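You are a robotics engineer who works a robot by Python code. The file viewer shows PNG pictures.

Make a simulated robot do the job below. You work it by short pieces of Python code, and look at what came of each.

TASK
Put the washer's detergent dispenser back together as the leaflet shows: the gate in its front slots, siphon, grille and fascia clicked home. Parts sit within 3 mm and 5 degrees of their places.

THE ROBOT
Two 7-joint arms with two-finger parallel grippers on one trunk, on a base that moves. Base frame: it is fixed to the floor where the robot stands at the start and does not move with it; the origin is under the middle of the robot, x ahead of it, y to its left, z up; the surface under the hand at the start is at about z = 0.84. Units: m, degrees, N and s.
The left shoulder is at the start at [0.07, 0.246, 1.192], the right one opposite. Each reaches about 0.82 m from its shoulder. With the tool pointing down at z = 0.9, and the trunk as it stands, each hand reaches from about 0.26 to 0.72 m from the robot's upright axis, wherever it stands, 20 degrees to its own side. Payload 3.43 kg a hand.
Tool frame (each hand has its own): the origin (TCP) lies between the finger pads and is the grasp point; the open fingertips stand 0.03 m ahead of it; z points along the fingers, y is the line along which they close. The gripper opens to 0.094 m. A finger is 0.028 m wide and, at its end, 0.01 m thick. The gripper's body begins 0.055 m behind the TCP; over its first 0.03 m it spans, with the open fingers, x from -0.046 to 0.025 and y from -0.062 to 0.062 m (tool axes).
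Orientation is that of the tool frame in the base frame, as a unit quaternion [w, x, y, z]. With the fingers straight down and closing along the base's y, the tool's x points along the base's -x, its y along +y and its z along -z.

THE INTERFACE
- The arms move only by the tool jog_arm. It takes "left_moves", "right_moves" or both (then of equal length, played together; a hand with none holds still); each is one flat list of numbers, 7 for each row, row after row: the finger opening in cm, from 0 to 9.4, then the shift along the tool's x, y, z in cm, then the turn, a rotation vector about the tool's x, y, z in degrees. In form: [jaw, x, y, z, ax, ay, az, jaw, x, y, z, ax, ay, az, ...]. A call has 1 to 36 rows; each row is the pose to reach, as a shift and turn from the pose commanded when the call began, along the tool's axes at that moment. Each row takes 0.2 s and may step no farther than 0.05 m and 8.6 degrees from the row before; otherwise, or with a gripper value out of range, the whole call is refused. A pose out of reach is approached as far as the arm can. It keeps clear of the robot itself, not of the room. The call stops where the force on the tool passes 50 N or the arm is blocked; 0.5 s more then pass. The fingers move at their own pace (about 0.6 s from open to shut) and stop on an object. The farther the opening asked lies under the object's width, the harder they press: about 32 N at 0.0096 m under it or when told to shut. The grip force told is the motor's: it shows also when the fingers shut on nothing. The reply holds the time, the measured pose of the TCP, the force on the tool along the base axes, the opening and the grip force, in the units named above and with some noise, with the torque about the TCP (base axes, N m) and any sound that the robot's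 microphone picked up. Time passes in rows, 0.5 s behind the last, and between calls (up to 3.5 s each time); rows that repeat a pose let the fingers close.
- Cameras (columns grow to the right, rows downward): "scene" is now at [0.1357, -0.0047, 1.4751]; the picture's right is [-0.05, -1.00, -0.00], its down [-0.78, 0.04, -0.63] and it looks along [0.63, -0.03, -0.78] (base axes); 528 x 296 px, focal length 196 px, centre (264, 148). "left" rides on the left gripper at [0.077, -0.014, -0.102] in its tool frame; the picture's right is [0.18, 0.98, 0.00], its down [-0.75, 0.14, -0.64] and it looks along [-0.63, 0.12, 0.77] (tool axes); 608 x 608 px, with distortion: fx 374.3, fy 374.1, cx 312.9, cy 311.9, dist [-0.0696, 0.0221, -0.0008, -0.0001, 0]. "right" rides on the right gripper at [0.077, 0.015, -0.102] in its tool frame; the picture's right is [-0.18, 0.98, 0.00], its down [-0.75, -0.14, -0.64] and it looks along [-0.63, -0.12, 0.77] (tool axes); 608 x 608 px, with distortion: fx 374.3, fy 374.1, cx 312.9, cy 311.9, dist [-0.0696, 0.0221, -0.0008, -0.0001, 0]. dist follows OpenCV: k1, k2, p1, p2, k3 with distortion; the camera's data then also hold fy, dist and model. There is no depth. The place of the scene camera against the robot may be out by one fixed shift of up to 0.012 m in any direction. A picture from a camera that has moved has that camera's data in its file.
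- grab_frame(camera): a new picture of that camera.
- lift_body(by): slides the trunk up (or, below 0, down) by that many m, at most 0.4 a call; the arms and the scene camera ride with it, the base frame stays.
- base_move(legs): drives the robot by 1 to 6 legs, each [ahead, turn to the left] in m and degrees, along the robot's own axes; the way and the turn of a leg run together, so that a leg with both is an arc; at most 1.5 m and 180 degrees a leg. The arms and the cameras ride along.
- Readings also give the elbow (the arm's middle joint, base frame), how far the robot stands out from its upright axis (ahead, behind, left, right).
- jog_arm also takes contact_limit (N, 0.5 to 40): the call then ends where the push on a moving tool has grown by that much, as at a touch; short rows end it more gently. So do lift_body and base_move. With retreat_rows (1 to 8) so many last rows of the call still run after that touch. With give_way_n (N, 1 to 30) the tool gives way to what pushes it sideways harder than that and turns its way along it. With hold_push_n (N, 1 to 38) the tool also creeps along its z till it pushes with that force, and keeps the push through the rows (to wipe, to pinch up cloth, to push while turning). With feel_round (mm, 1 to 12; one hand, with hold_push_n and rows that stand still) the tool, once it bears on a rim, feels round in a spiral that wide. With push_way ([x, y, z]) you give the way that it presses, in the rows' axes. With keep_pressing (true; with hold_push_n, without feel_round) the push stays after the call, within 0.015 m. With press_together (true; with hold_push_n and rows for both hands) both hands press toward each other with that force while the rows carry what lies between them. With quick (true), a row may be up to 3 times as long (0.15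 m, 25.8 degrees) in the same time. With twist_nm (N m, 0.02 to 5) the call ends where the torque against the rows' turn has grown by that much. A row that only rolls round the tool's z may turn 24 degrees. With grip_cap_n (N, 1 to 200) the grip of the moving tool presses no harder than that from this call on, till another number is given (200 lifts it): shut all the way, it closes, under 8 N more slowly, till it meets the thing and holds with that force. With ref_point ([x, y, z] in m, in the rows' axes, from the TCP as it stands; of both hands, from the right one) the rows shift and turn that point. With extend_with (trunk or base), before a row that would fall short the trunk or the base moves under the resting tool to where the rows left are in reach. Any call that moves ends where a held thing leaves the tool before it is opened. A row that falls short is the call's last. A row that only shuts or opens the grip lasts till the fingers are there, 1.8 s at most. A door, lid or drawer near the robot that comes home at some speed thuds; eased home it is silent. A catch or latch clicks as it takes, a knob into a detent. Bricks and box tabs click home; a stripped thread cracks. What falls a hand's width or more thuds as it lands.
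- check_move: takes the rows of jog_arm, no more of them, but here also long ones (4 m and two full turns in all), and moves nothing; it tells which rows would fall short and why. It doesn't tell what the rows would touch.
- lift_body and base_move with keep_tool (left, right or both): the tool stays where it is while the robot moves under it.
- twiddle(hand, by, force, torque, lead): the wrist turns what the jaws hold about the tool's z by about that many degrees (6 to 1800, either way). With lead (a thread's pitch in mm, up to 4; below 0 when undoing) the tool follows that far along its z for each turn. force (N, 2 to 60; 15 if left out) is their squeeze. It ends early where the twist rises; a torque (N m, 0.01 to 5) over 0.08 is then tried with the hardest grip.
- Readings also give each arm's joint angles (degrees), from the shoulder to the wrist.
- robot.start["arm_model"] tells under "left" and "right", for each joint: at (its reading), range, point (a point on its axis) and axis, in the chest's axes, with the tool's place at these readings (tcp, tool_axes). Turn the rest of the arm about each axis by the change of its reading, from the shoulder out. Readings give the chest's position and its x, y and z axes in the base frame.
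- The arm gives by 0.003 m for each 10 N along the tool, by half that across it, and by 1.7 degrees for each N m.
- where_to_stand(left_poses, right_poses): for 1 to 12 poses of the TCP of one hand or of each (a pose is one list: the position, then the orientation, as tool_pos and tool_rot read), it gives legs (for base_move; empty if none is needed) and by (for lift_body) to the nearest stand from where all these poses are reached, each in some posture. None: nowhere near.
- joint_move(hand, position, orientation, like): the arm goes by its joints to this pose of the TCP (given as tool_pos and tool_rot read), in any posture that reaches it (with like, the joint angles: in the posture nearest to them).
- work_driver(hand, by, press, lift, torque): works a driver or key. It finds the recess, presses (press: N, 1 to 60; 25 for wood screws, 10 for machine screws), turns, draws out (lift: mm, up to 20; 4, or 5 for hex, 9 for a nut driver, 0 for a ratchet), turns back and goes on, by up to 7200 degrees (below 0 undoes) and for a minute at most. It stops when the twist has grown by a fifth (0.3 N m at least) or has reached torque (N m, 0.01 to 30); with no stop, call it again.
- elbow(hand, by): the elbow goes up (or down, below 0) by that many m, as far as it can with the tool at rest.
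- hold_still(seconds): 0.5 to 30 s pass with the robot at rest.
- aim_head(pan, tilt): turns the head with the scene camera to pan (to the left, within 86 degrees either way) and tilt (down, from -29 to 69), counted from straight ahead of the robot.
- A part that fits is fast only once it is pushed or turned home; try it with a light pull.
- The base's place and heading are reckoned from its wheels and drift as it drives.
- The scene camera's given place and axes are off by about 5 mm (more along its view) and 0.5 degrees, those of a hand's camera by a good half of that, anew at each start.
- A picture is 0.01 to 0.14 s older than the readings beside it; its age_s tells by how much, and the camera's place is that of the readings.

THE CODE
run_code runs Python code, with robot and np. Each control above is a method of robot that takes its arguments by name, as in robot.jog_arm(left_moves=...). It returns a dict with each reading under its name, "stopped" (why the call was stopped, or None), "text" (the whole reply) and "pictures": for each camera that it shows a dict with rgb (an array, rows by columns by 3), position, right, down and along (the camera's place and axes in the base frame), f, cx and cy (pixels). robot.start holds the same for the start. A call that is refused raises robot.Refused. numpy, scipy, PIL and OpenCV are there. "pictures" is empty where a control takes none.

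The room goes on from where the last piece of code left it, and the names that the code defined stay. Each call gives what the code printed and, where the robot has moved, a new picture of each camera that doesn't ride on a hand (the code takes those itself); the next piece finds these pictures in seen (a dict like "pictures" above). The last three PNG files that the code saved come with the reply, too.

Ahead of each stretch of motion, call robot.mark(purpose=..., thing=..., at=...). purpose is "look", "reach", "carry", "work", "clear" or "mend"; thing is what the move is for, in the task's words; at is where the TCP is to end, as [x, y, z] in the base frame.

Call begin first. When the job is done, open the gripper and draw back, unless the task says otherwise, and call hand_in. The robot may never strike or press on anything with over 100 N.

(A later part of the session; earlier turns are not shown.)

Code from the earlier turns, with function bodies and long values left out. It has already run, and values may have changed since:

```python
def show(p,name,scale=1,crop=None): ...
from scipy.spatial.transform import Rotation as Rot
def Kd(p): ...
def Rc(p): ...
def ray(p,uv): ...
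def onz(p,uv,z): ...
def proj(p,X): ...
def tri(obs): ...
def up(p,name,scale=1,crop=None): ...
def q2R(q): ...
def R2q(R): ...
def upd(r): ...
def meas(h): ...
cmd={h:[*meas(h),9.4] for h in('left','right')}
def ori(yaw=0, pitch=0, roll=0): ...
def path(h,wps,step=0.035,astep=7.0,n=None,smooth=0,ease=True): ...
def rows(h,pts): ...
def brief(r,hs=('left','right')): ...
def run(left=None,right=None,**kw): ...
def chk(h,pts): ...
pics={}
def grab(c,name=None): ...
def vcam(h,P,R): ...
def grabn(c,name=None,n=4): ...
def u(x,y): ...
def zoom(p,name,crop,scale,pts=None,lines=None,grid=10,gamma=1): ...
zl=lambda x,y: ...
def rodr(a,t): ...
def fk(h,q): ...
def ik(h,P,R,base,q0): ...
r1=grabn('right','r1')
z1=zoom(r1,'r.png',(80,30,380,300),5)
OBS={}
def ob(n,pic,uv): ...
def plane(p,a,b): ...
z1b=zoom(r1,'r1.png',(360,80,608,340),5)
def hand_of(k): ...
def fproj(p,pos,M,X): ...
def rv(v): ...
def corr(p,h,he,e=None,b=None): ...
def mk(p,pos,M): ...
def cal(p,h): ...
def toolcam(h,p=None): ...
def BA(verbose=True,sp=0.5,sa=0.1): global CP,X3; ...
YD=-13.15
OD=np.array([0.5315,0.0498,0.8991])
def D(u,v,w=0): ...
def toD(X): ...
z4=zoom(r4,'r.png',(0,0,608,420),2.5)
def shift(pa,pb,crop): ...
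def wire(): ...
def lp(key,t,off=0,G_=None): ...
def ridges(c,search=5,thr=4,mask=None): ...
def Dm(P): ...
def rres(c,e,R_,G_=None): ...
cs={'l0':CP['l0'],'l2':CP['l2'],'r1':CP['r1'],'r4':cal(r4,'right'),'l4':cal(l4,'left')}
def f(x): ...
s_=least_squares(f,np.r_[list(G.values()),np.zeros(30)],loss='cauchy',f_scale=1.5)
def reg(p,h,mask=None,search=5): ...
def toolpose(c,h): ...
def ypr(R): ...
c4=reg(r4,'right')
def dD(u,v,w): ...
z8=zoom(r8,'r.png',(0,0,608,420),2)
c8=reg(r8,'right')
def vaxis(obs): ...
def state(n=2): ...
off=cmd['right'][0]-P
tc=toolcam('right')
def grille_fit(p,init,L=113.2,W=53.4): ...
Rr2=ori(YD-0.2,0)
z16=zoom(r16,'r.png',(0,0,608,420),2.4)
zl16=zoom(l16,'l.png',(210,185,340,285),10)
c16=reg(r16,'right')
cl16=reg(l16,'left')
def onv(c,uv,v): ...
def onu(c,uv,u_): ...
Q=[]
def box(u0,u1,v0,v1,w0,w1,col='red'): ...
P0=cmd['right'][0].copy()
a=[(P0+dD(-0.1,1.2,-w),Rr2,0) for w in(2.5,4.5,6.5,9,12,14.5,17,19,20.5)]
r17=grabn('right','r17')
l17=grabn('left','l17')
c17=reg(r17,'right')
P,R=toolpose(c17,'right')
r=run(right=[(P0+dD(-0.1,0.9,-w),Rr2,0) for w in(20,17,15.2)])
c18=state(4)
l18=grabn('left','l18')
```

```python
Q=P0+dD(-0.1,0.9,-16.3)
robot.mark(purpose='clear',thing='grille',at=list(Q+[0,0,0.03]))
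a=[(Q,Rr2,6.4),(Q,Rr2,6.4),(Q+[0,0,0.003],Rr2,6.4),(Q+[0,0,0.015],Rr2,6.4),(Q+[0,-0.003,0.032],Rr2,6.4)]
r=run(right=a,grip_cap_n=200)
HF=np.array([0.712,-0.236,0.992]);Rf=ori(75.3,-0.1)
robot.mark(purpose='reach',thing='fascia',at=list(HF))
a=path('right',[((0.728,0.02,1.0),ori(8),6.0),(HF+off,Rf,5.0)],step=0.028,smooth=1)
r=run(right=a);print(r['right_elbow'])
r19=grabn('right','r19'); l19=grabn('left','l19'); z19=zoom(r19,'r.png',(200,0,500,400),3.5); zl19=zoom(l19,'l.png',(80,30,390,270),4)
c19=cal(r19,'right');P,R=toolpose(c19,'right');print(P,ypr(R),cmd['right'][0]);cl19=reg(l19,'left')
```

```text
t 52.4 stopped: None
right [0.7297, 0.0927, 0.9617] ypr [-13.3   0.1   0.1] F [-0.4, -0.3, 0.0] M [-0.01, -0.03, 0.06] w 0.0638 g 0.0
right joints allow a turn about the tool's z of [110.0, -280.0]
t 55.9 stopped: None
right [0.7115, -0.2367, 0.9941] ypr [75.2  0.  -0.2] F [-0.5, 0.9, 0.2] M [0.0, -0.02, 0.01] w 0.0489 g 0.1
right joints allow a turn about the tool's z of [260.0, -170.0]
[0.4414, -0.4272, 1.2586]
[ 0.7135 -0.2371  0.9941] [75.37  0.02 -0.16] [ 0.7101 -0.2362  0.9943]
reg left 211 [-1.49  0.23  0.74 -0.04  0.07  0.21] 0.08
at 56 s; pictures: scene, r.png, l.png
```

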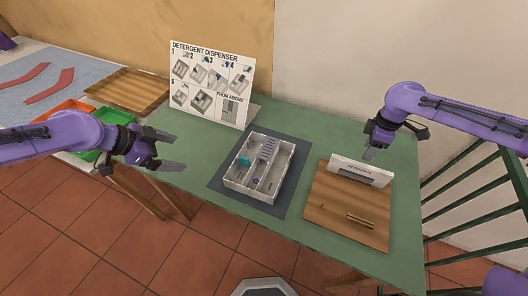

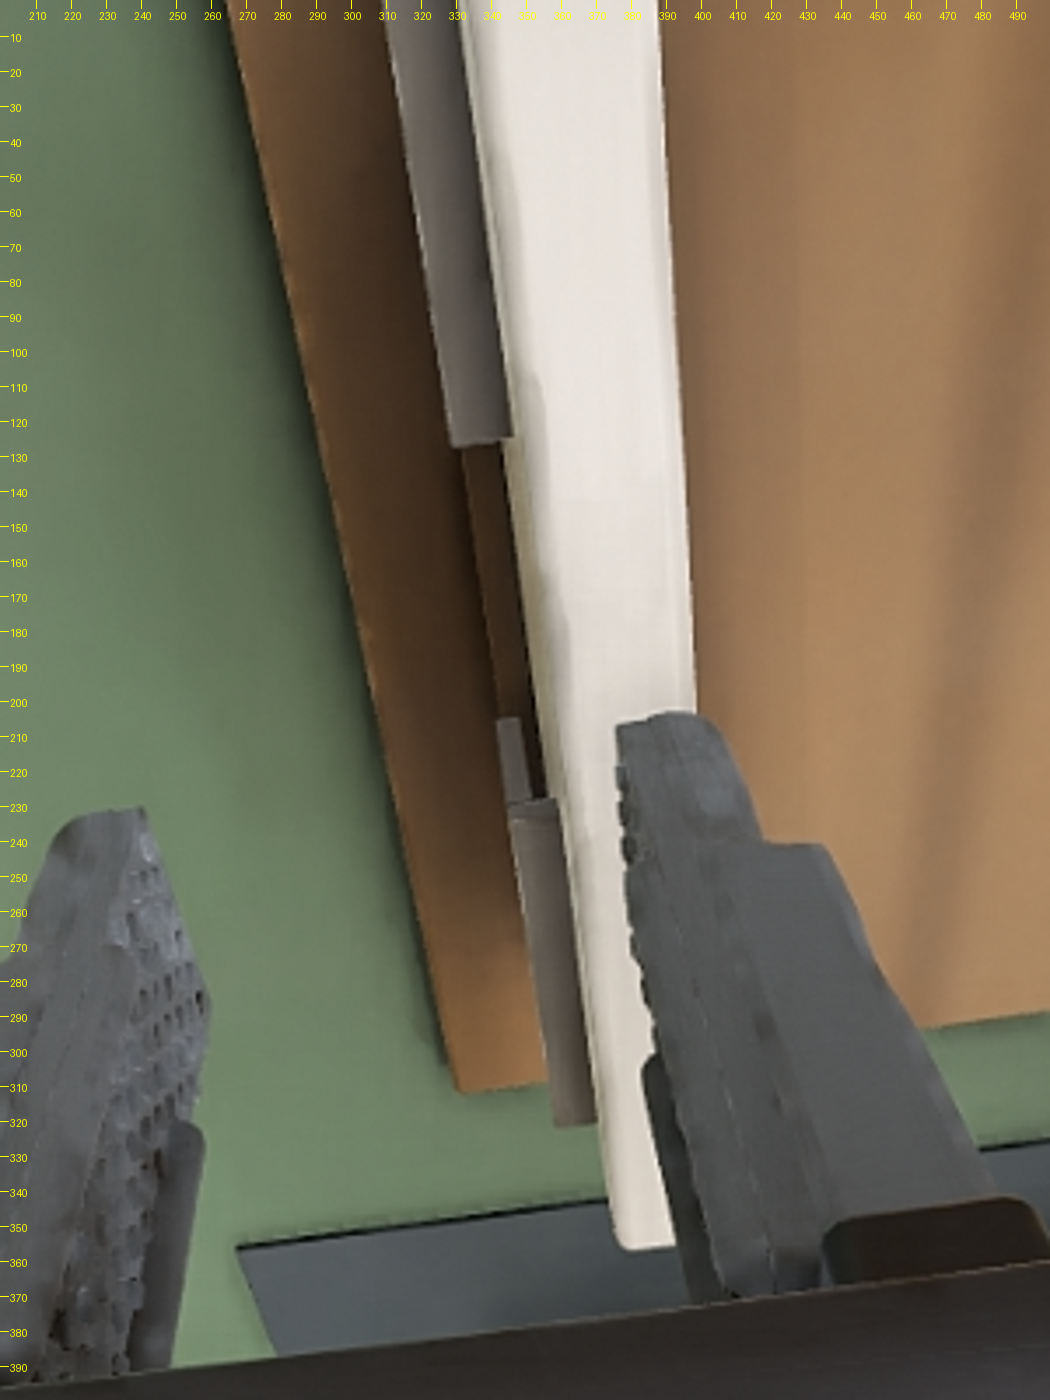

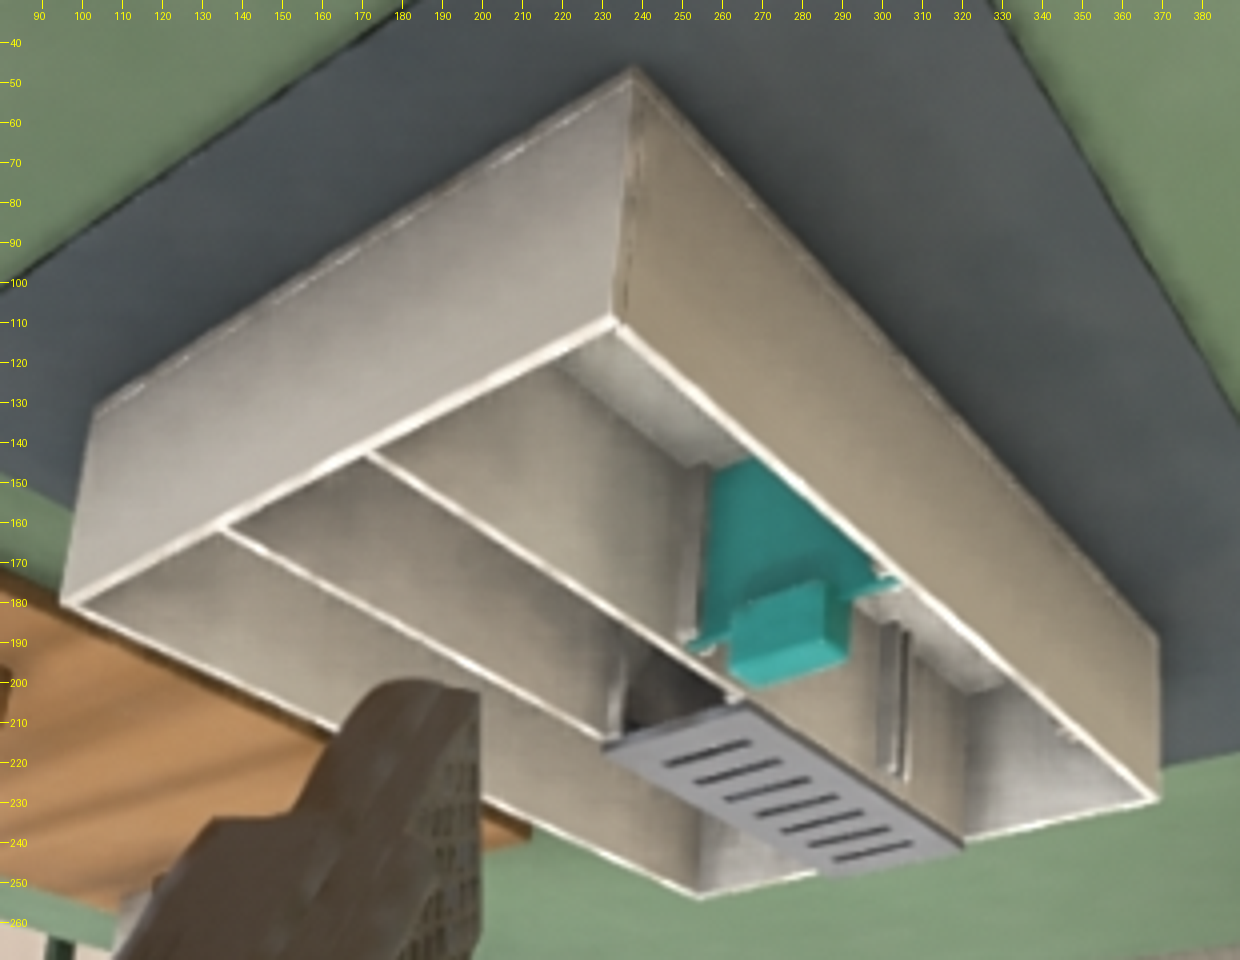

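```python
OF=np.array([0.6825,-0.229,0.935]);YF=-14.7
def toF(X): return Rot.from_euler('z',-YF,degrees=True).apply(np.array(X)-OF)*1e3
print('cam',toF(c19['position']))
for n,a in dict(f1=(658,2),f2=(696,705),b1=(468,2),b2=(563,640),b3=(615,1245),end=(650,1248)).items():print(n,toF(onz(c19,z19(*a),0.9345)).round(1))
for z in(0.905,0.91,0.915):
    print(z,{n:toF(onz(c19,z19(*a),z))[:2].round(1).tolist() for n,a in dict(h0=(383,2),h0i=(459,2),h1=(453,447),h1i=(514,436),h2=(510,824),h2i=(560,816),h3=(555,1128),h3i=(597,1123)).items()})
for z in(0.885,0.89,0.895): print(z,toF(onz(c19,z19(497,718),z)),toF(onz(c19,z19(519,716),z)))
print('bottom back edge',toF(onz(c19,z19(502,445),0.851)),toF(onz(c19,z19(549,795),0.851)))
print(tri([(c19,z19(615,1252)),(CP['r1'],z1(994,1304))]),tri([(c19,z19(457,1093)),(CP['r1'],OBS['boardFL']['r1'])]))
print(toF(X3['faBL']),toF(X3['faBR']),toF(X3['faTNR']),toF(X3['faTFR']))
```

```text
cam [ 17.673  -74.3464 155.9107]
f1 [ -6.2 -71.8  -0.5]
f2 [-6.1 -0.4 -0.5]
b1 [ 11.3 -74.9  -0.5]
b2 [  9.5 -11.7  -0.5]
b3 [11.9 96.6 -0.5]
end [ 5.9 98.5 -0.5]
0.905 {'h0': [19.5, -76.8], 'h0i': [11.1, -75.2], 'h1': [19.4, -28.8], 'h1i': [11.2, -28.7], 'h2': [19.5, 28.4], 'h2i': [11.5, 28.4], 'h3': [19.5, 94.2], 'h3i': [11.5, 94.4]}
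0.91 {'h0': [19.4, -76.7], 'h0i': [11.3, -75.2], 'h1': [19.3, -30.0], 'h1i': [11.4, -29.9], 'h2': [19.4, 25.7], 'h2i': [11.7, 25.7], 'h3': [19.4, 89.7], 'h3i': [11.7, 89.9]}
0.915 {'h0': [19.4, -76.7], 'h0i': [11.5, -75.2], 'h1': [19.3, -31.2], 'h1i': [11.6, -31.1], 'h2': [19.4, 22.9], 'h2i': [11.8, 22.9], 'h3': [19.4, 85.1], 'h3i': [11.8, 85.3]}
0.885 [ 19.1517  19.4161 -50.    ] [ 15.5025  19.7247 -50.    ]
0.89 [ 19.1158  17.1393 -45.    ] [ 15.5552  17.4404 -45.    ]
0.895 [ 19.0799  14.8625 -40.    ] [ 15.6079  15.1561 -40.    ]
bottom back edge [ 11.5855 -14.3467 -84.    ] [ 11.3605  53.164  -84.    ]
(array([ 0.719 , -0.1347,  0.9318]), [array([ 0.7, -1.1]), array([0.2, 0.7])]) (array([ 0.756 , -0.1133,  0.8465]), [array([ 0.6, -0.9]), array([0.2, 0.7])])
[ -8.0836  99.0954 -83.2523] [ -8.0101 -98.8514 -84.0769] [ -9.4642 -98.8814  -0.0299] [  8.227  -99.5849  -0.6212]
at 56 s; pictures: none, as the robot has not moved
```

```python
off=cmd['right'][0]-P;print(off)
PF=OF+Rot.from_euler('z',YF,degrees=True).apply([0.002,0.0003,0.0075]);Rf=ori(75.25,-0.1,0.1)
robot.mark(purpose='reach',thing='fascia',at=list(PF))
a=path('right',[(PF+off+[0.002,0,0.028],Rf,4.6),(PF+off,Rf,3.6)],step=0.018)
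r=run(right=a)
r20=grabn('right','r20'); z20=zoom(r20,'r.png',(150,0,450,400),3)
c20=cal(r20,'right');P,R=toolpose(c20,'right');print(toF(P),ypr(R),cmd['right'][0])
```

```text
[-0.0034  0.0009  0.0002]
t 57.5 stopped: None
right [0.6811, -0.2273, 0.9411] ypr [75.  -0.2  0.3] F [0.6, 0.7, -0.2] M [0.01, -0.03, 0.01] w 0.036 g 0.1
right joints allow a turn about the tool's z of [270.0, -170.0]
[-0.9112 -0.7708  7.0307] [75.27 -0.1   0.12] [ 0.6811 -0.2284  0.9427]
at 58 s; pictures: scene, r.png
```

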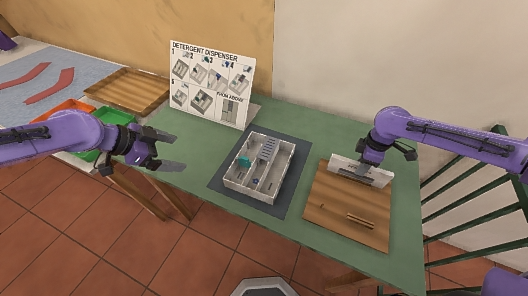

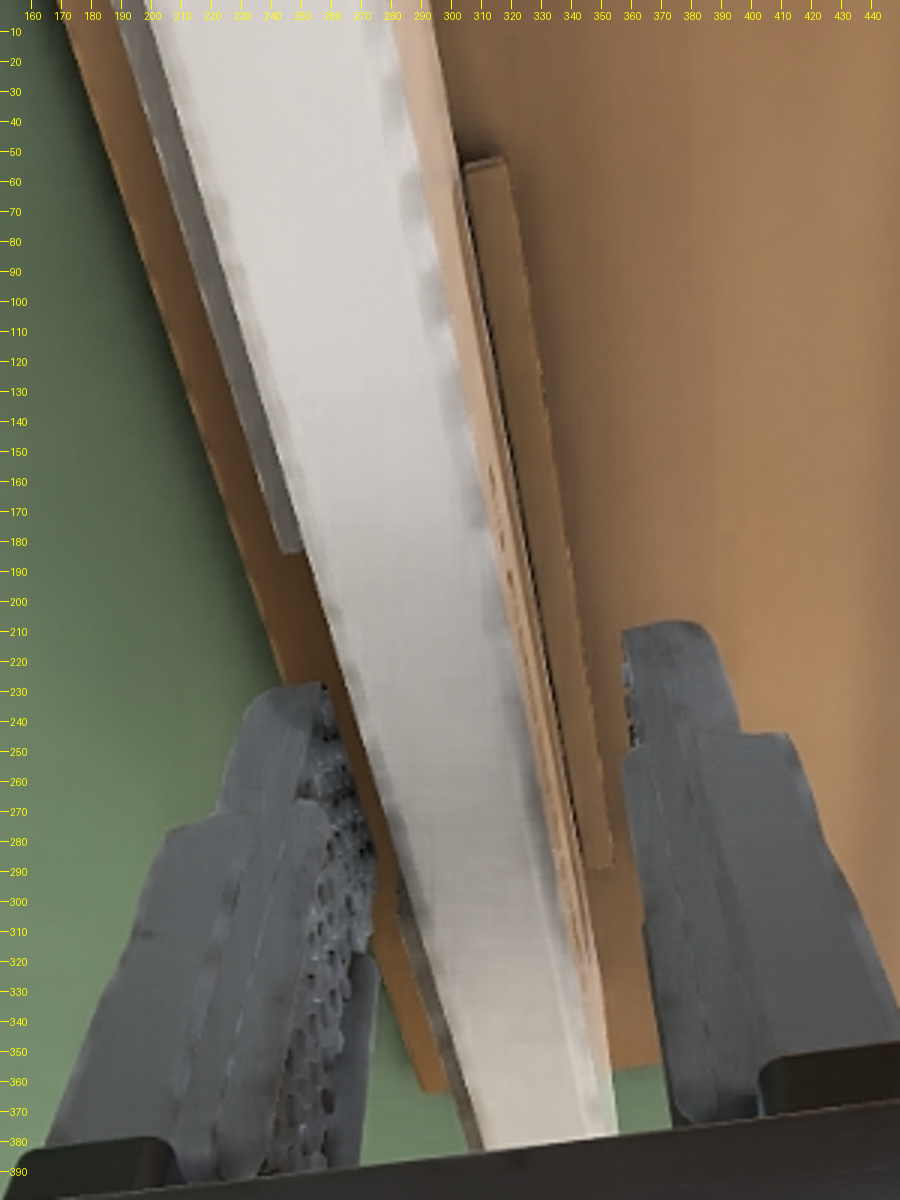

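```python
for n,a in dict(b1=(142,2),b2=(302,552),b3=(484,1150),f1=(390,2),f2=(500,560),f3=(600,1050)).items():print(n,(onz(tc,z20(*a),0.008)*1e3).round(1))
for n,a in dict(fb1=(428,2),fb2=(461,155)).items():print(n,(onz(tc,z20(*a),0.091)*1e3).round(1))
X,e=tri([(c19,z19(453,447)),(c20,z20(281,555))]);print(toF(X),e,R.inv().apply(X-P))
X,e=tri([(c19,z19(457,1093)),(c20,z20(422,1094))]);print(X,e)
print(onz(tc,z20(281,555),0.033))
```

```text
b1 [ 80.6 -10.8   8. ]
b2 [ 37.9 -11.1   8. ]
b3 [-52.6 -10.9   8. ]
f1 [77.   7.1  8. ]
f2 [33.6  7.3  8. ]
f3 [-34.9   8.3   8. ]
fb1 [78.1  6.4 91. ]
fb2 [60.4  7.2 91. ]
[ 19.4027 -29.1686 -28.7694] [array([-0.1, -0.2]), array([0.2, 0.2])] [ 0.0283 -0.0204  0.0358]
[ 0.7565 -0.1127  0.8472] [array([0.4, 0.3]), array([-0.4, -0.3])]
[ 0.0294 -0.0197  0.033 ]
at 58 s; pictures: none, as the robot has not moved
```

```python
P1=cmd['right'][0]+Rf.apply([-0.001,-0.002,0])
r=run(right=[(P1,Rf,2.8),(P1,Rf,2.4),(P1,Rf,0)])
r21=grabn('right','r21'); z21=zoom(r21,'r.png',(150,0,450,400),3)
c21=cal(r21,'right');P,R=toolpose(c21,'right');print(toF(P),ypr(R),cmd['right'][0]-P)
```

```text
t 58.6 stopped: None
right [0.6834, -0.2283, 0.942] ypr [75.  -0.3  0.2] F [-0.6, 0.1, 0.3] M [0.01, 0.0, -0.03] w 0.0173 g 32.2
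left_mean force [0.0, 0.0, -0.08]
right_mean force [-0.13, 0.24, -0.2]
right joints allow a turn about the tool's z of [270.0, -170.0]
[1.3734 1.4634 5.4076] [75.24 -0.18  0.2 ] [-0.0009  0.      0.0023]
at 59 s; pictures: scene, r.png
```

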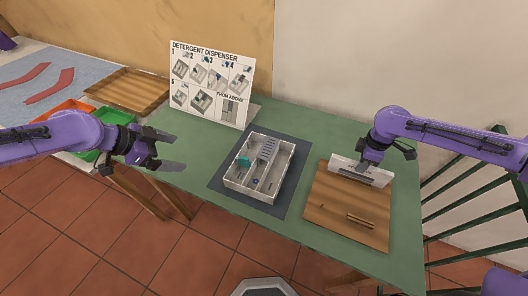

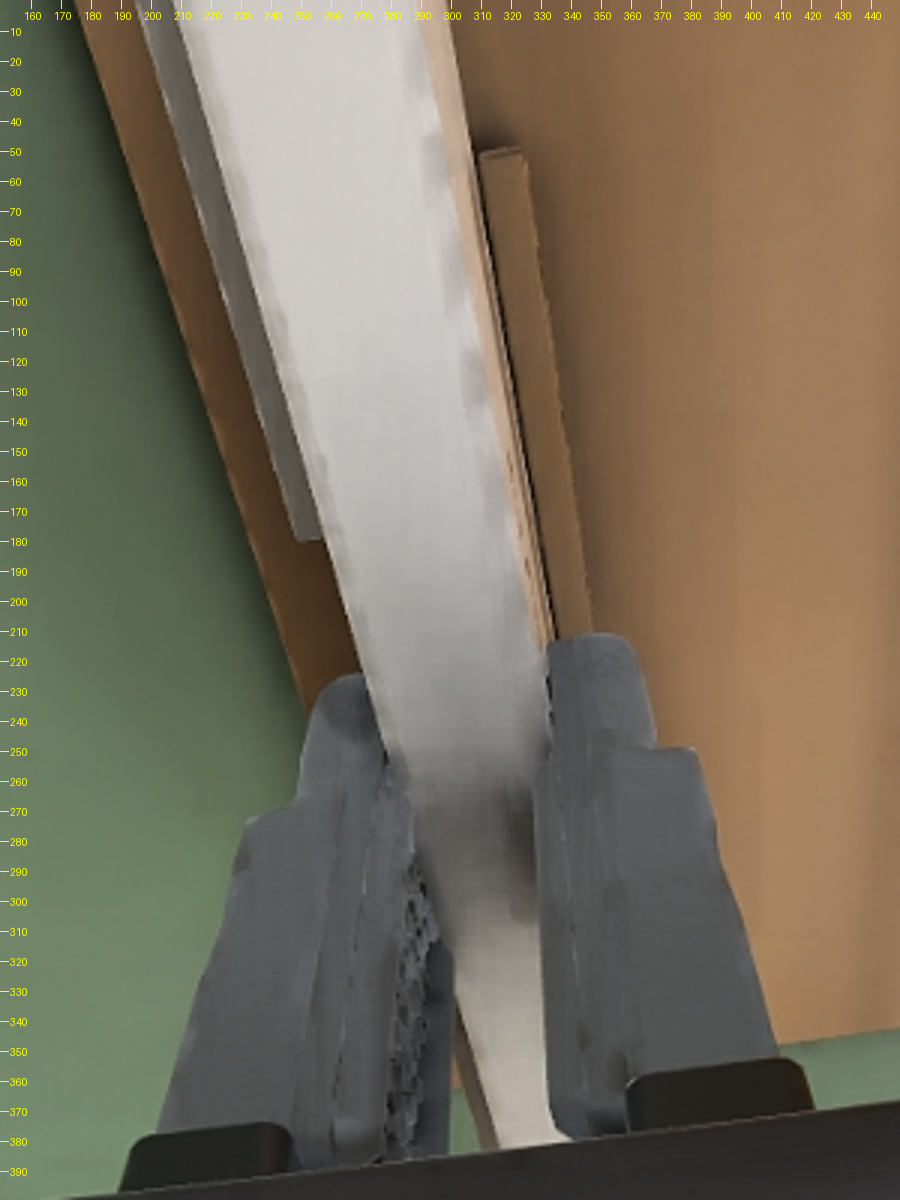

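```python
H=D(-13,93.3,83)+[-0.0005,-0.0008,0.001];Rf2=ori(90+YD-0.2,-0.1,0)
robot.mark(purpose='carry',thing='fascia',at=list(H))
a=path('right',[(P1+[0,0,0.035],Rf,0),(P1+[-0.02,0.035,0.072],Rf,0),(H+[0.003,-0.025,0.034],Rf2,0),(H+[-0.001,0,0.018],Rf2,0),(H,Rf2,0)],step=0.024,smooth=1)
r=run(right=a); print(r['right_elbow'],r['right_joint angles'],r['chest position'])
r22=grabn('right','r22',6); l22=grabn('left','l22',6); z22=zoom(r22,'r.png',(0,0,450,410),3.2); zl22=zoom(l22,'l.png',(50,30,390,290),4.5)
c22=reg(r22,'right');cl22=reg(l22,'left');P,R=toolpose(c22,'right');print('tcp',toD(P),ypr(R))
```

```text
t 63.4 stopped: None
right [0.54, 0.1416, 0.9814] ypr [76.4 -0.1  0.2] F [0.1, 0.0, -1.9] M [0.0, -0.03, -0.02] w 0.0173 g 32.0
right joints allow a turn about the tool's z of [150.0, -250.0]
[0.5217, -0.1595, 1.3148] [117.8, 6.8, 60.0, 99.2, -42.9, -73.7, 35.0] [0.1373, 0.0159, 1.1925]
reg right 83 [-0.53 -0.57 -0.43  0.11 -0.01  0.18] 0.07
reg left 112 [ 0.02 -0.25  0.7  -0.04  0.19  0.2 ] 0.05
tcp [-12.1804  91.4699  82.8757] [76.74 -0.18  0.18]
at 63 s; pictures: scene, r.png, l.png
```

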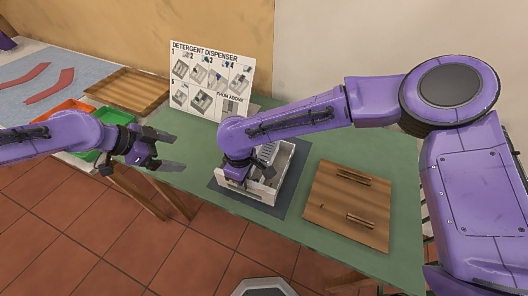

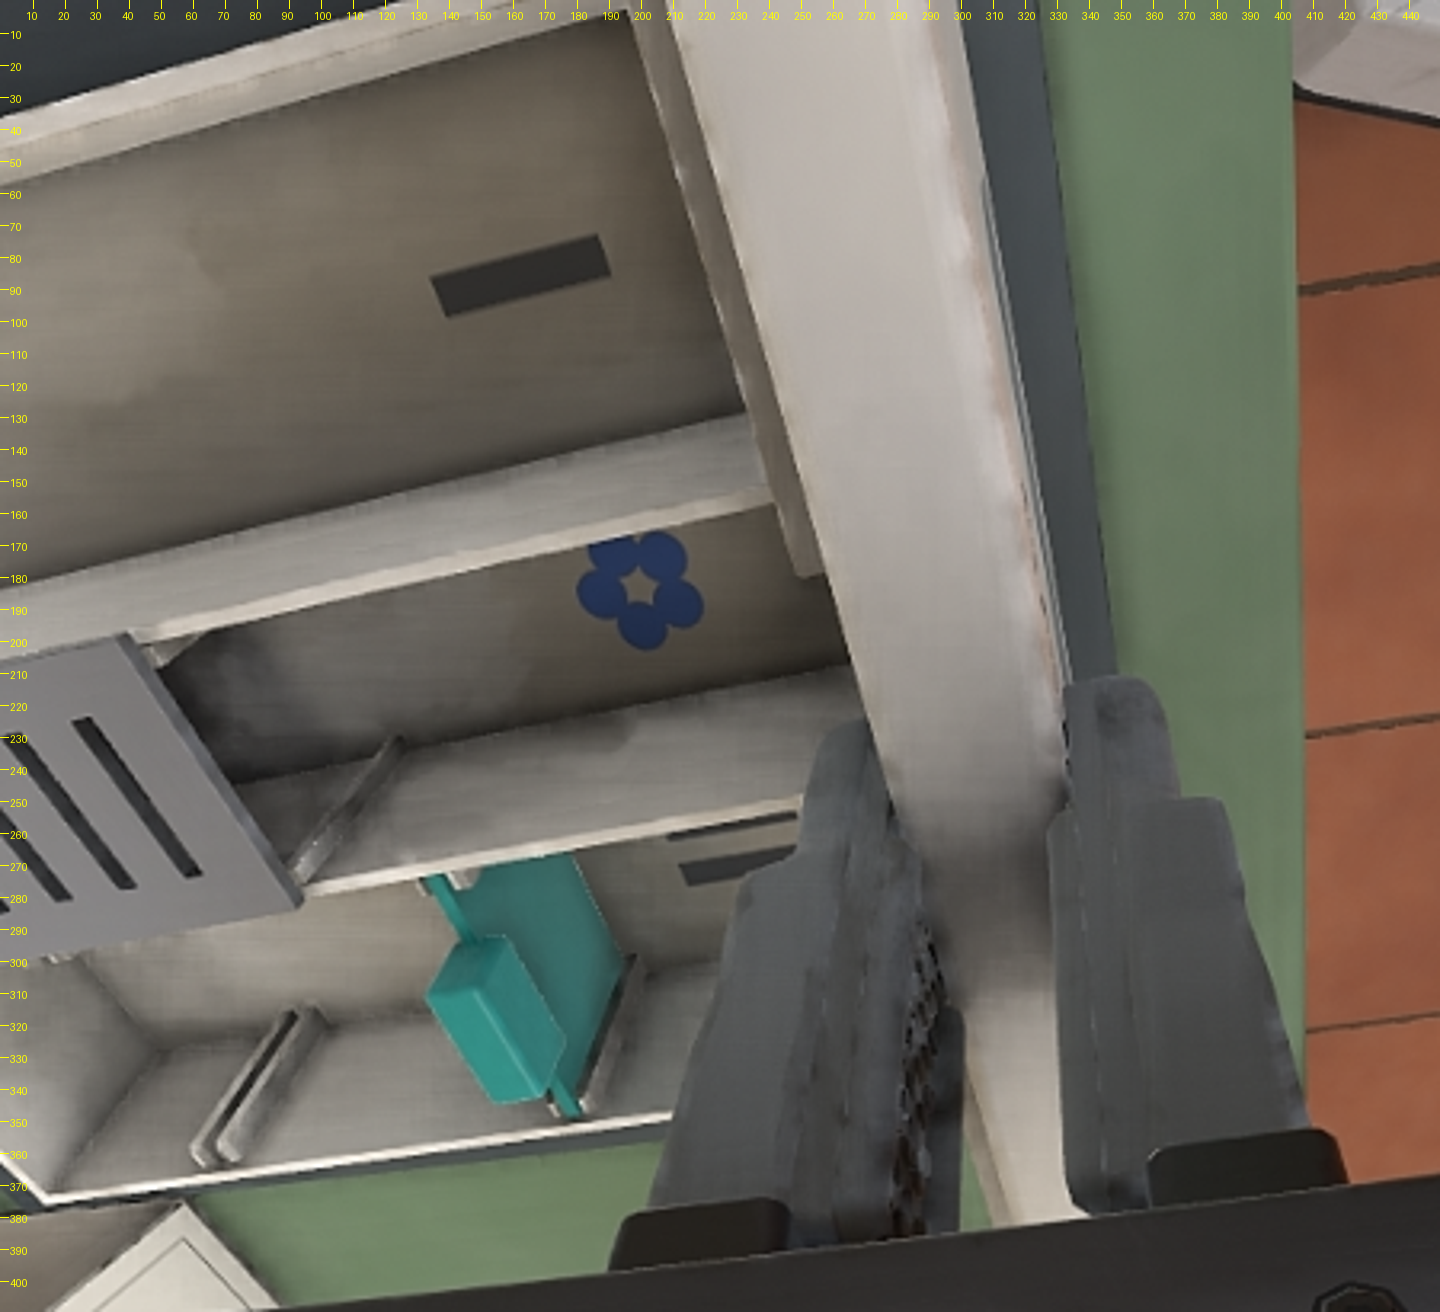

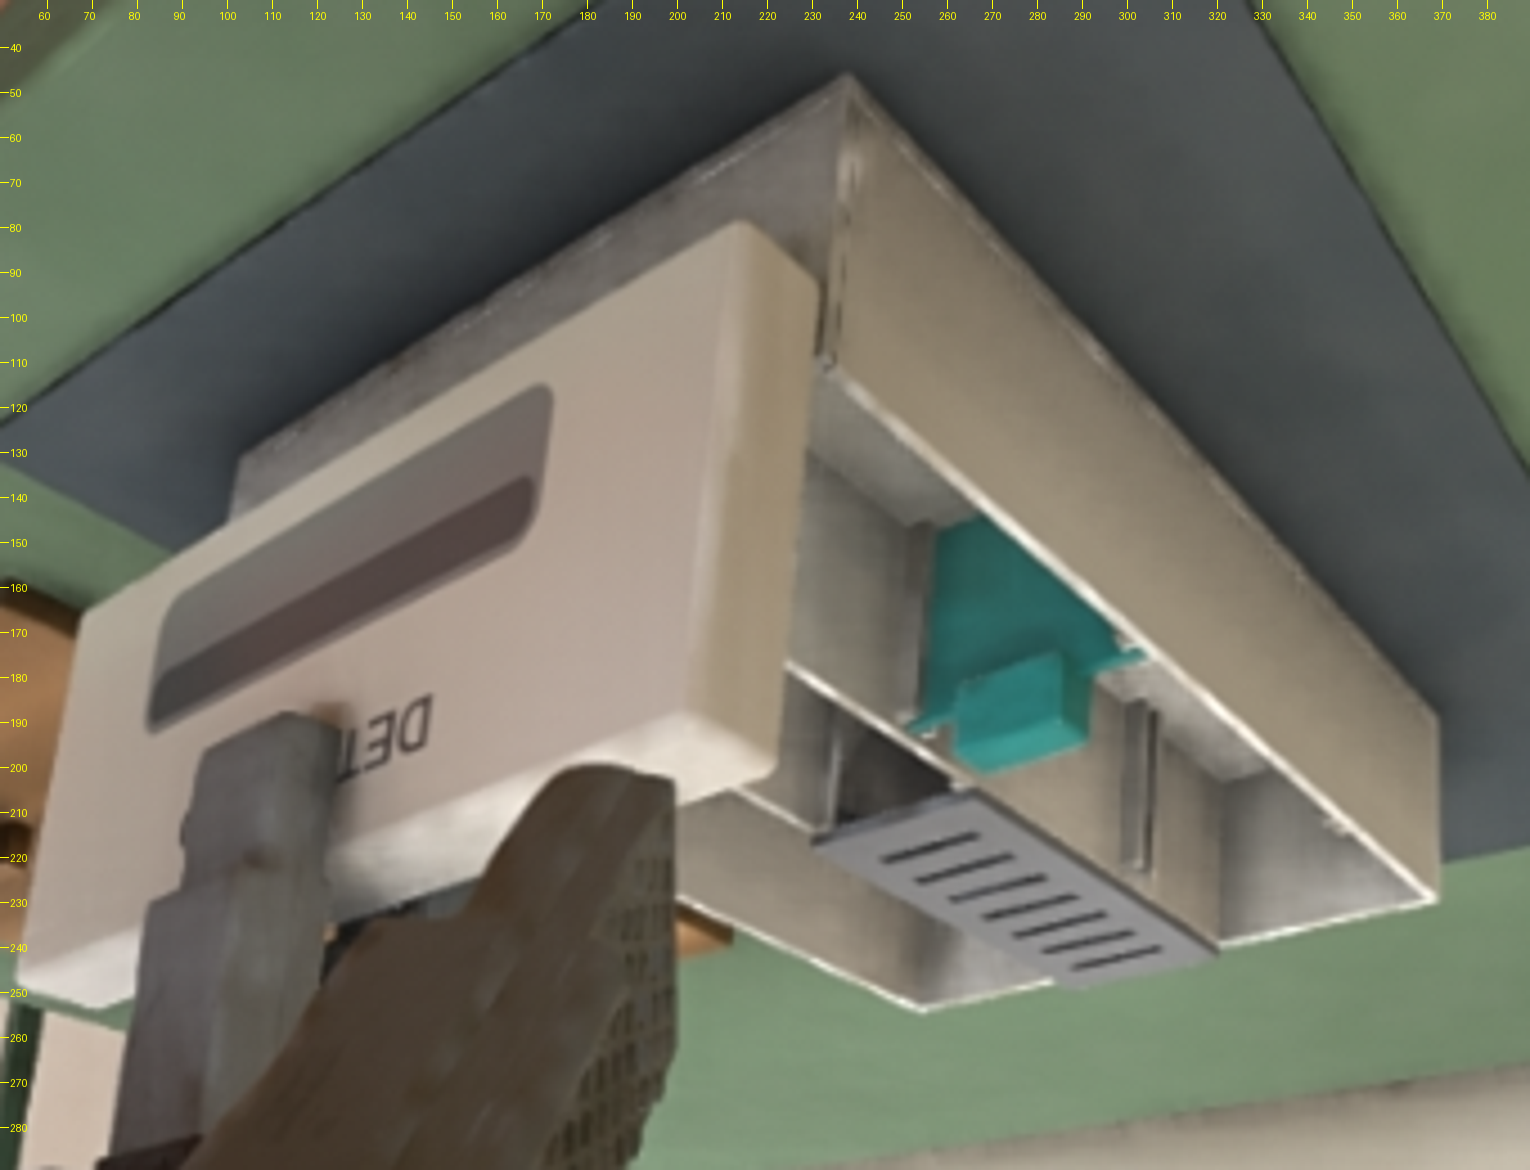

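```python
print([shift(l19,l22,c) for c in[(215,35,275,70),(335,185,380,240),(245,160,300,205),(235,220,330,260)]])
print(shift(r21,r22,(270,300,360,390)))
cl0=reg(pics['l0'],'left') if False else cs['l0']
e=s_.x if False else None
I={}
c1r=reg(r1,'right')
for n,a,b in[('a',(564,337),(598,232)),('b',(589,345),(613,275)),('c',(518,480),(445,319)),('d',(493,474),(428,276))]:
    A=toD(onz(c1r,z1b(*a),OD[2]-0.0515));B=toD(onz(c22,z22(*b),OD[2]-0.0515));print(n,A.round(1),B.round(1))
print('flower',toD(onz(c22,z22(640,587),OD[2]-0.0515)),toD(onz(c4,z4(925,88),OD[2]-0.0515)),toD(onz(c8,z8(1137,266),OD[2]-0.0515)))
print('II',toD(onz(c22,z22(688,886),OD[2]-0.0515)),toD(onz(c4,z4(890,439),OD[2]-0.0515)),toD(onz(c4,z4(1015,336),OD[2]-0.0515)))
print('rib',toD(onz(c22,z22(174,661),OD[2])),'BL',toD(onz(c22,z22(44,1206),OD[2])))
def fbox(uc,vc,wt):
    return box(uc-9,uc+9,vc-99,vc+99,wt-84,wt)
c=dict(cl19);c['rgb']=l22['rgb']
zoom(c,'l.png',(45,60,255,265),6,lines=fbox(-12.2,91.3,75.5)+[(D(0.34,0.7),D(0.34,185.5),'lime'),(D(0.34,185.5,-55),D(0.34,185.5),'lime'),(D(100,185.5),D(0.34,185.5),'lime')])
for n,a in dict(h0=(627,10),h1=(797,577),h2=(968,1120),h3=(996,1226)).items():print(n,(onz(tc,z22(*a),0.0335)*1e3).round(1),toD(onz(c22,z22(*a),P[2]-0.0335)).round(1))
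```

```text
[(array([ 0.62, -0.04], dtype=float32), 0.945), (array([0.25, 0.2 ], dtype=float32), 0.966), (array([-0.11,  0.05], dtype=float32), 0.985), (array([0.08, 0.1 ], dtype=float32), 0.949)]
(array([-0.14,  0.2 ], dtype=float32), 0.951)
reg right 151 [ 1.17  0.9  -1.08  0.   -0.07  0.16] 0.05
a [ 44.7  31.1 -51.5] [ 45.   30.8 -51.5]
b [ 44.7  37.2 -51.5] [ 44.9  37.3 -51.5]
c [ 75.4  37.  -51.5] [ 76.4  37.6 -51.5]
d [ 75.8  30.9 -51.5] [ 76.2  30.8 -51.5]
flower [ 60.4185  90.1153 -51.5   ] [ 60.4639  90.0911 -51.5   ] [ 59.8802  89.9207 -51.5   ]
II [ 76.056  160.1114 -51.5   ] [ 75.6465 160.3091 -51.5   ] [ 44.4265 141.2702 -51.5   ]
rib [120.9357  69.6831   0.    ] BL [240.2286 186.0046   0.    ]
h0 [ 81.7 -17.5  33.5] [ 5.1  9.7 49.4]
h1 [ 30.5 -17.4  33.5] [ 5.1 60.9 49.4]
h2 [-57.1 -16.4  33.5] [  4.2 148.2  49.4]
h3 [-83.3 -17.   33.5] [  4.8 174.3  49.4]
at 63 s; pictures: l.png
```

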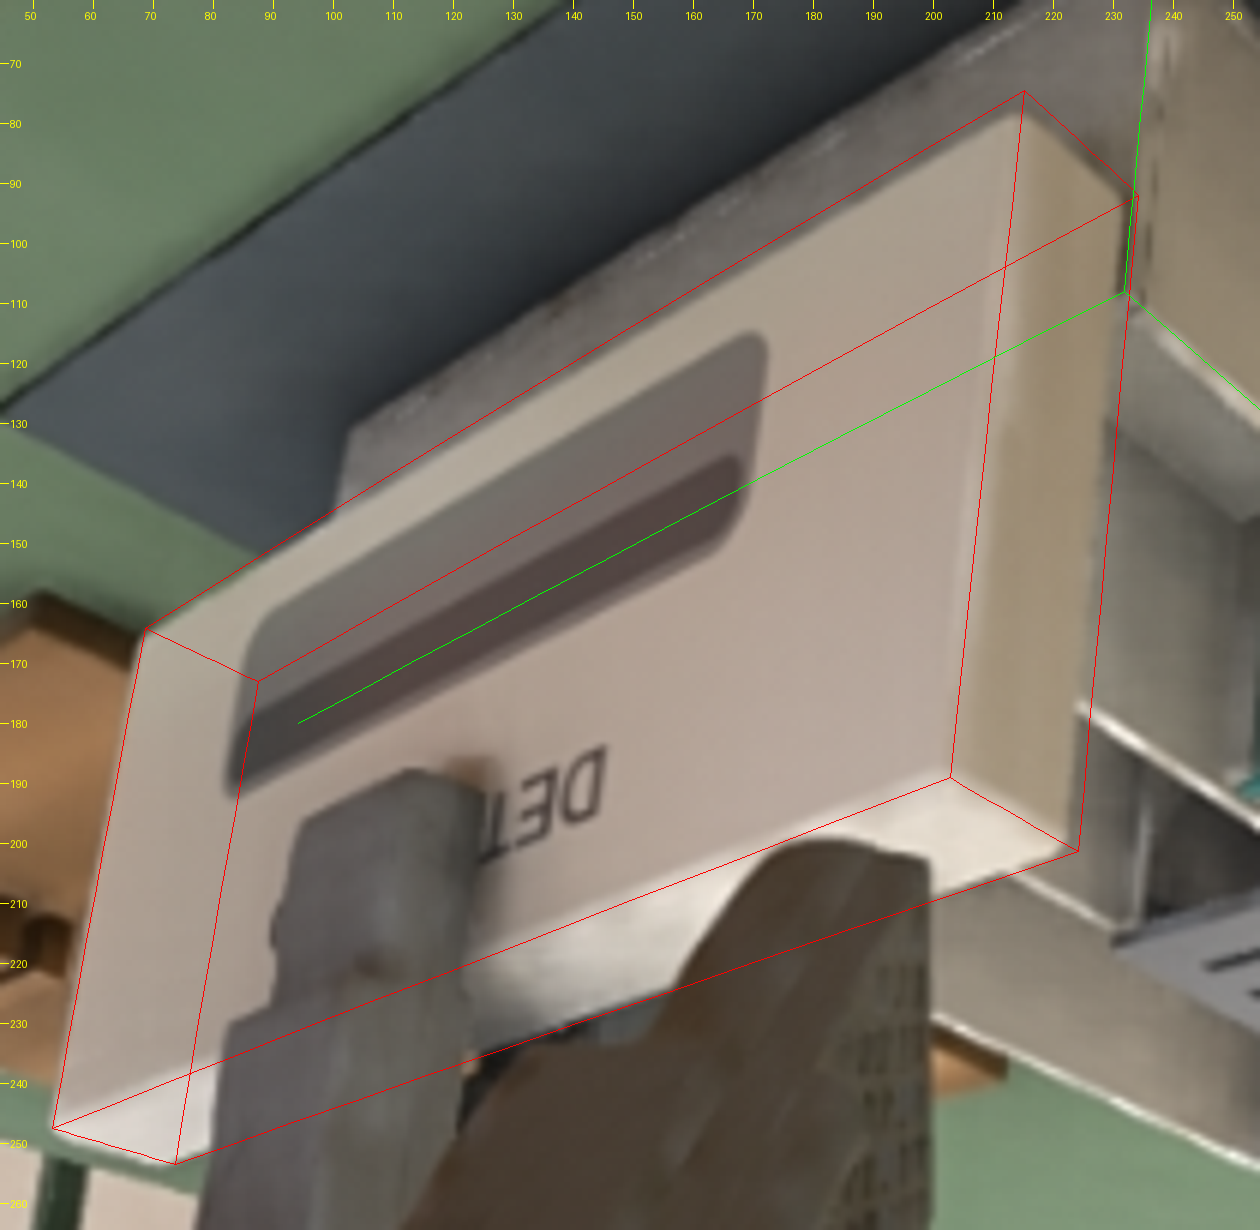

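```python
P0=cmd['right'][0].copy()
robot.mark(purpose='carry',thing='fascia',at=list(D(-9.4,93.6,37)))
a=[(P0+dD(2.4,2.0,-2),Rf2,0)]+[(P0+dD(3.0,2.2,-w),Rf2,0) for w in(5,8,11,14,18,23,28,33,38,42,45,47.5,49.5)]
r=run(right=a,contact_limit=8); print(toD(r['right_tool_pos']))
r23=grabn('right','r23'); l23=grabn('left','l23'); z23=zoom(r23,'r.png',(0,0,450,410),3); zl23=zoom(l23,'l.png',(50,20,390,280),4)
c23=reg(r23,'right');P,R=toolpose(c23,'right');print('tcp',toD(P),ypr(R))
```

```text
t 67.0 stopped: stopped in row 14 (right hand): the force on the tool changed by as much as was asked; the commanded pose now lies on the row's line, as far along as the tool got
right [0.5449, 0.1433, 0.9366] ypr [76.4 -0.1  0.2] F [0.8, -0.6, -2.0] M [0.02, -0.1, -0.1] w 0.0173 g 31.4
right joints allow a turn about the tool's z of [140.0, -230.0]
heard snap
stopped in row 14 (right hand) the force on the tool changed by as much as was asked; the commanded pose now lies on the row's line, as far along as the tool got
[-8.2227 94.0967 37.5   ]
reg right 34 [-0.15 -0.88  0.4  -0.03 -0.1   0.3 ] 0.09
tcp [-8.8821 93.9915 36.6071] [76.72 -0.16 -0.09]
at 67 s; pictures: scene, r.png, l.png
```

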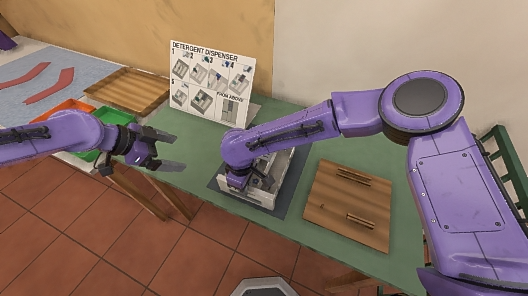

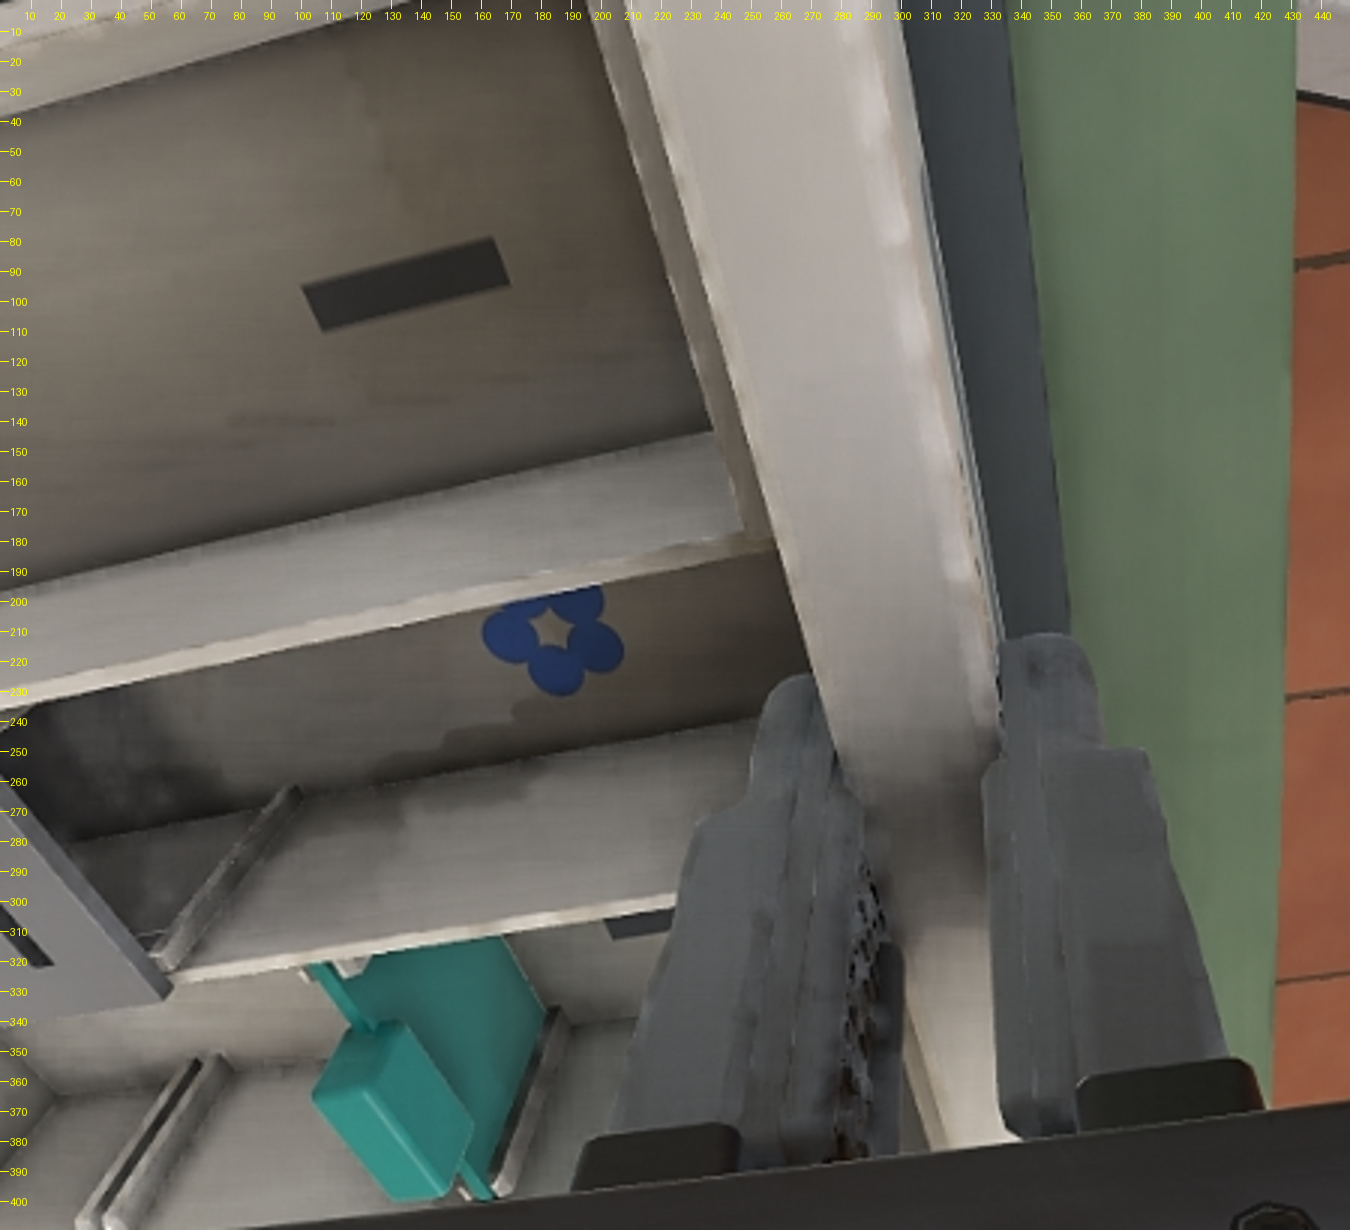

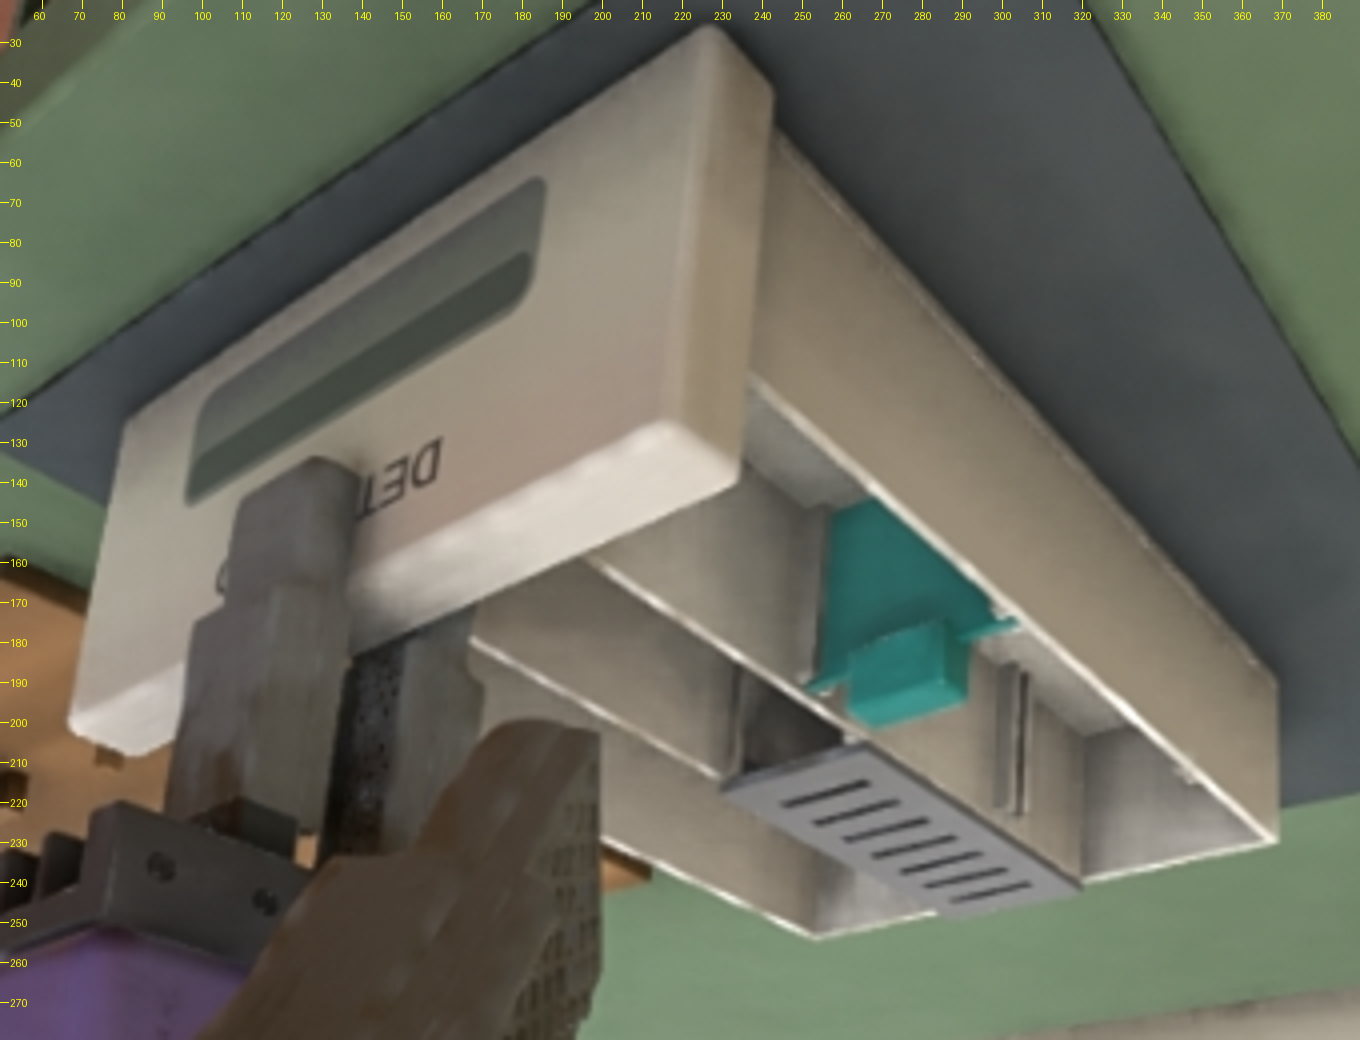

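```python
Pc=P0+dD(3.0,2.2,-45.8);cmd['right'][0]=Pc.copy();cmd['right'][1]=Rf2
robot.mark(purpose='work',thing='fascia',at=list(D(-9,94,37)))
r=run(right=[(Pc+dD(0.2,0,-w),Rf2,0) for w in(3,5.5)]);ca=state(3);print(shift(r23,ca,(90,60,220,240)))
r=run(right=[(Pc+dD(0.2,0,-w),Rf2,0) for w in(2,-0.5,-2.0)]);cb=state(3);print(shift(r23,cb,(90,60,220,240)))
zoom(cb,'r.png',(180,120,300,240),6);zoom(r23,'a.png',(180,120,300,240),6)
l24=grabn('left','l24');print(shift(l23,l24,(60,120,110,215)),shift(l23,l24,(215,20,270,150)))
```

```text
t 67.7 stopped: None
right [0.5448, 0.1432, 0.9366] ypr [76.4 -0.1  0.2] F [0.5, -1.7, 8.7] M [-0.01, -0.03, 0.03] w 0.0173 g 31.6
right joints allow a turn about the tool's z of [140.0, -230.0]
reg right 33 [-0.12 -0.61  0.41 -0.02 -0.11  0.22] 0.09
tcp in drawer [-8.85 94.06 36.55] [76.68 -0.14 -0.13]
(array([ 0.01, -0.03], dtype=float32), 1.0)
t 68.6 stopped: None
right [0.5447, 0.1444, 0.9368] ypr [76.5 -0.1  0.4] F [1.3, 0.1, -3.9] M [0.13, 0.12, -0.08] w 0.0173 g 31.9
right joints allow a turn about the tool's z of [140.0, -230.0]
reg right 34 [ 0.05  0.19 -0.63 -0.06 -0.1   0.32] 0.12
tcp in drawer [-8.43 93.79 37.2 ] [76.89 -0.22  0.24]
(array([ 0.09, -0.09], dtype=float32), 0.999)
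(array([-0.92,  0.38], dtype=float32), 0.987) (array([-1.11,  0.31], dtype=float32), 0.987)
at 69 s; pictures: scene, r.png, a.png
```

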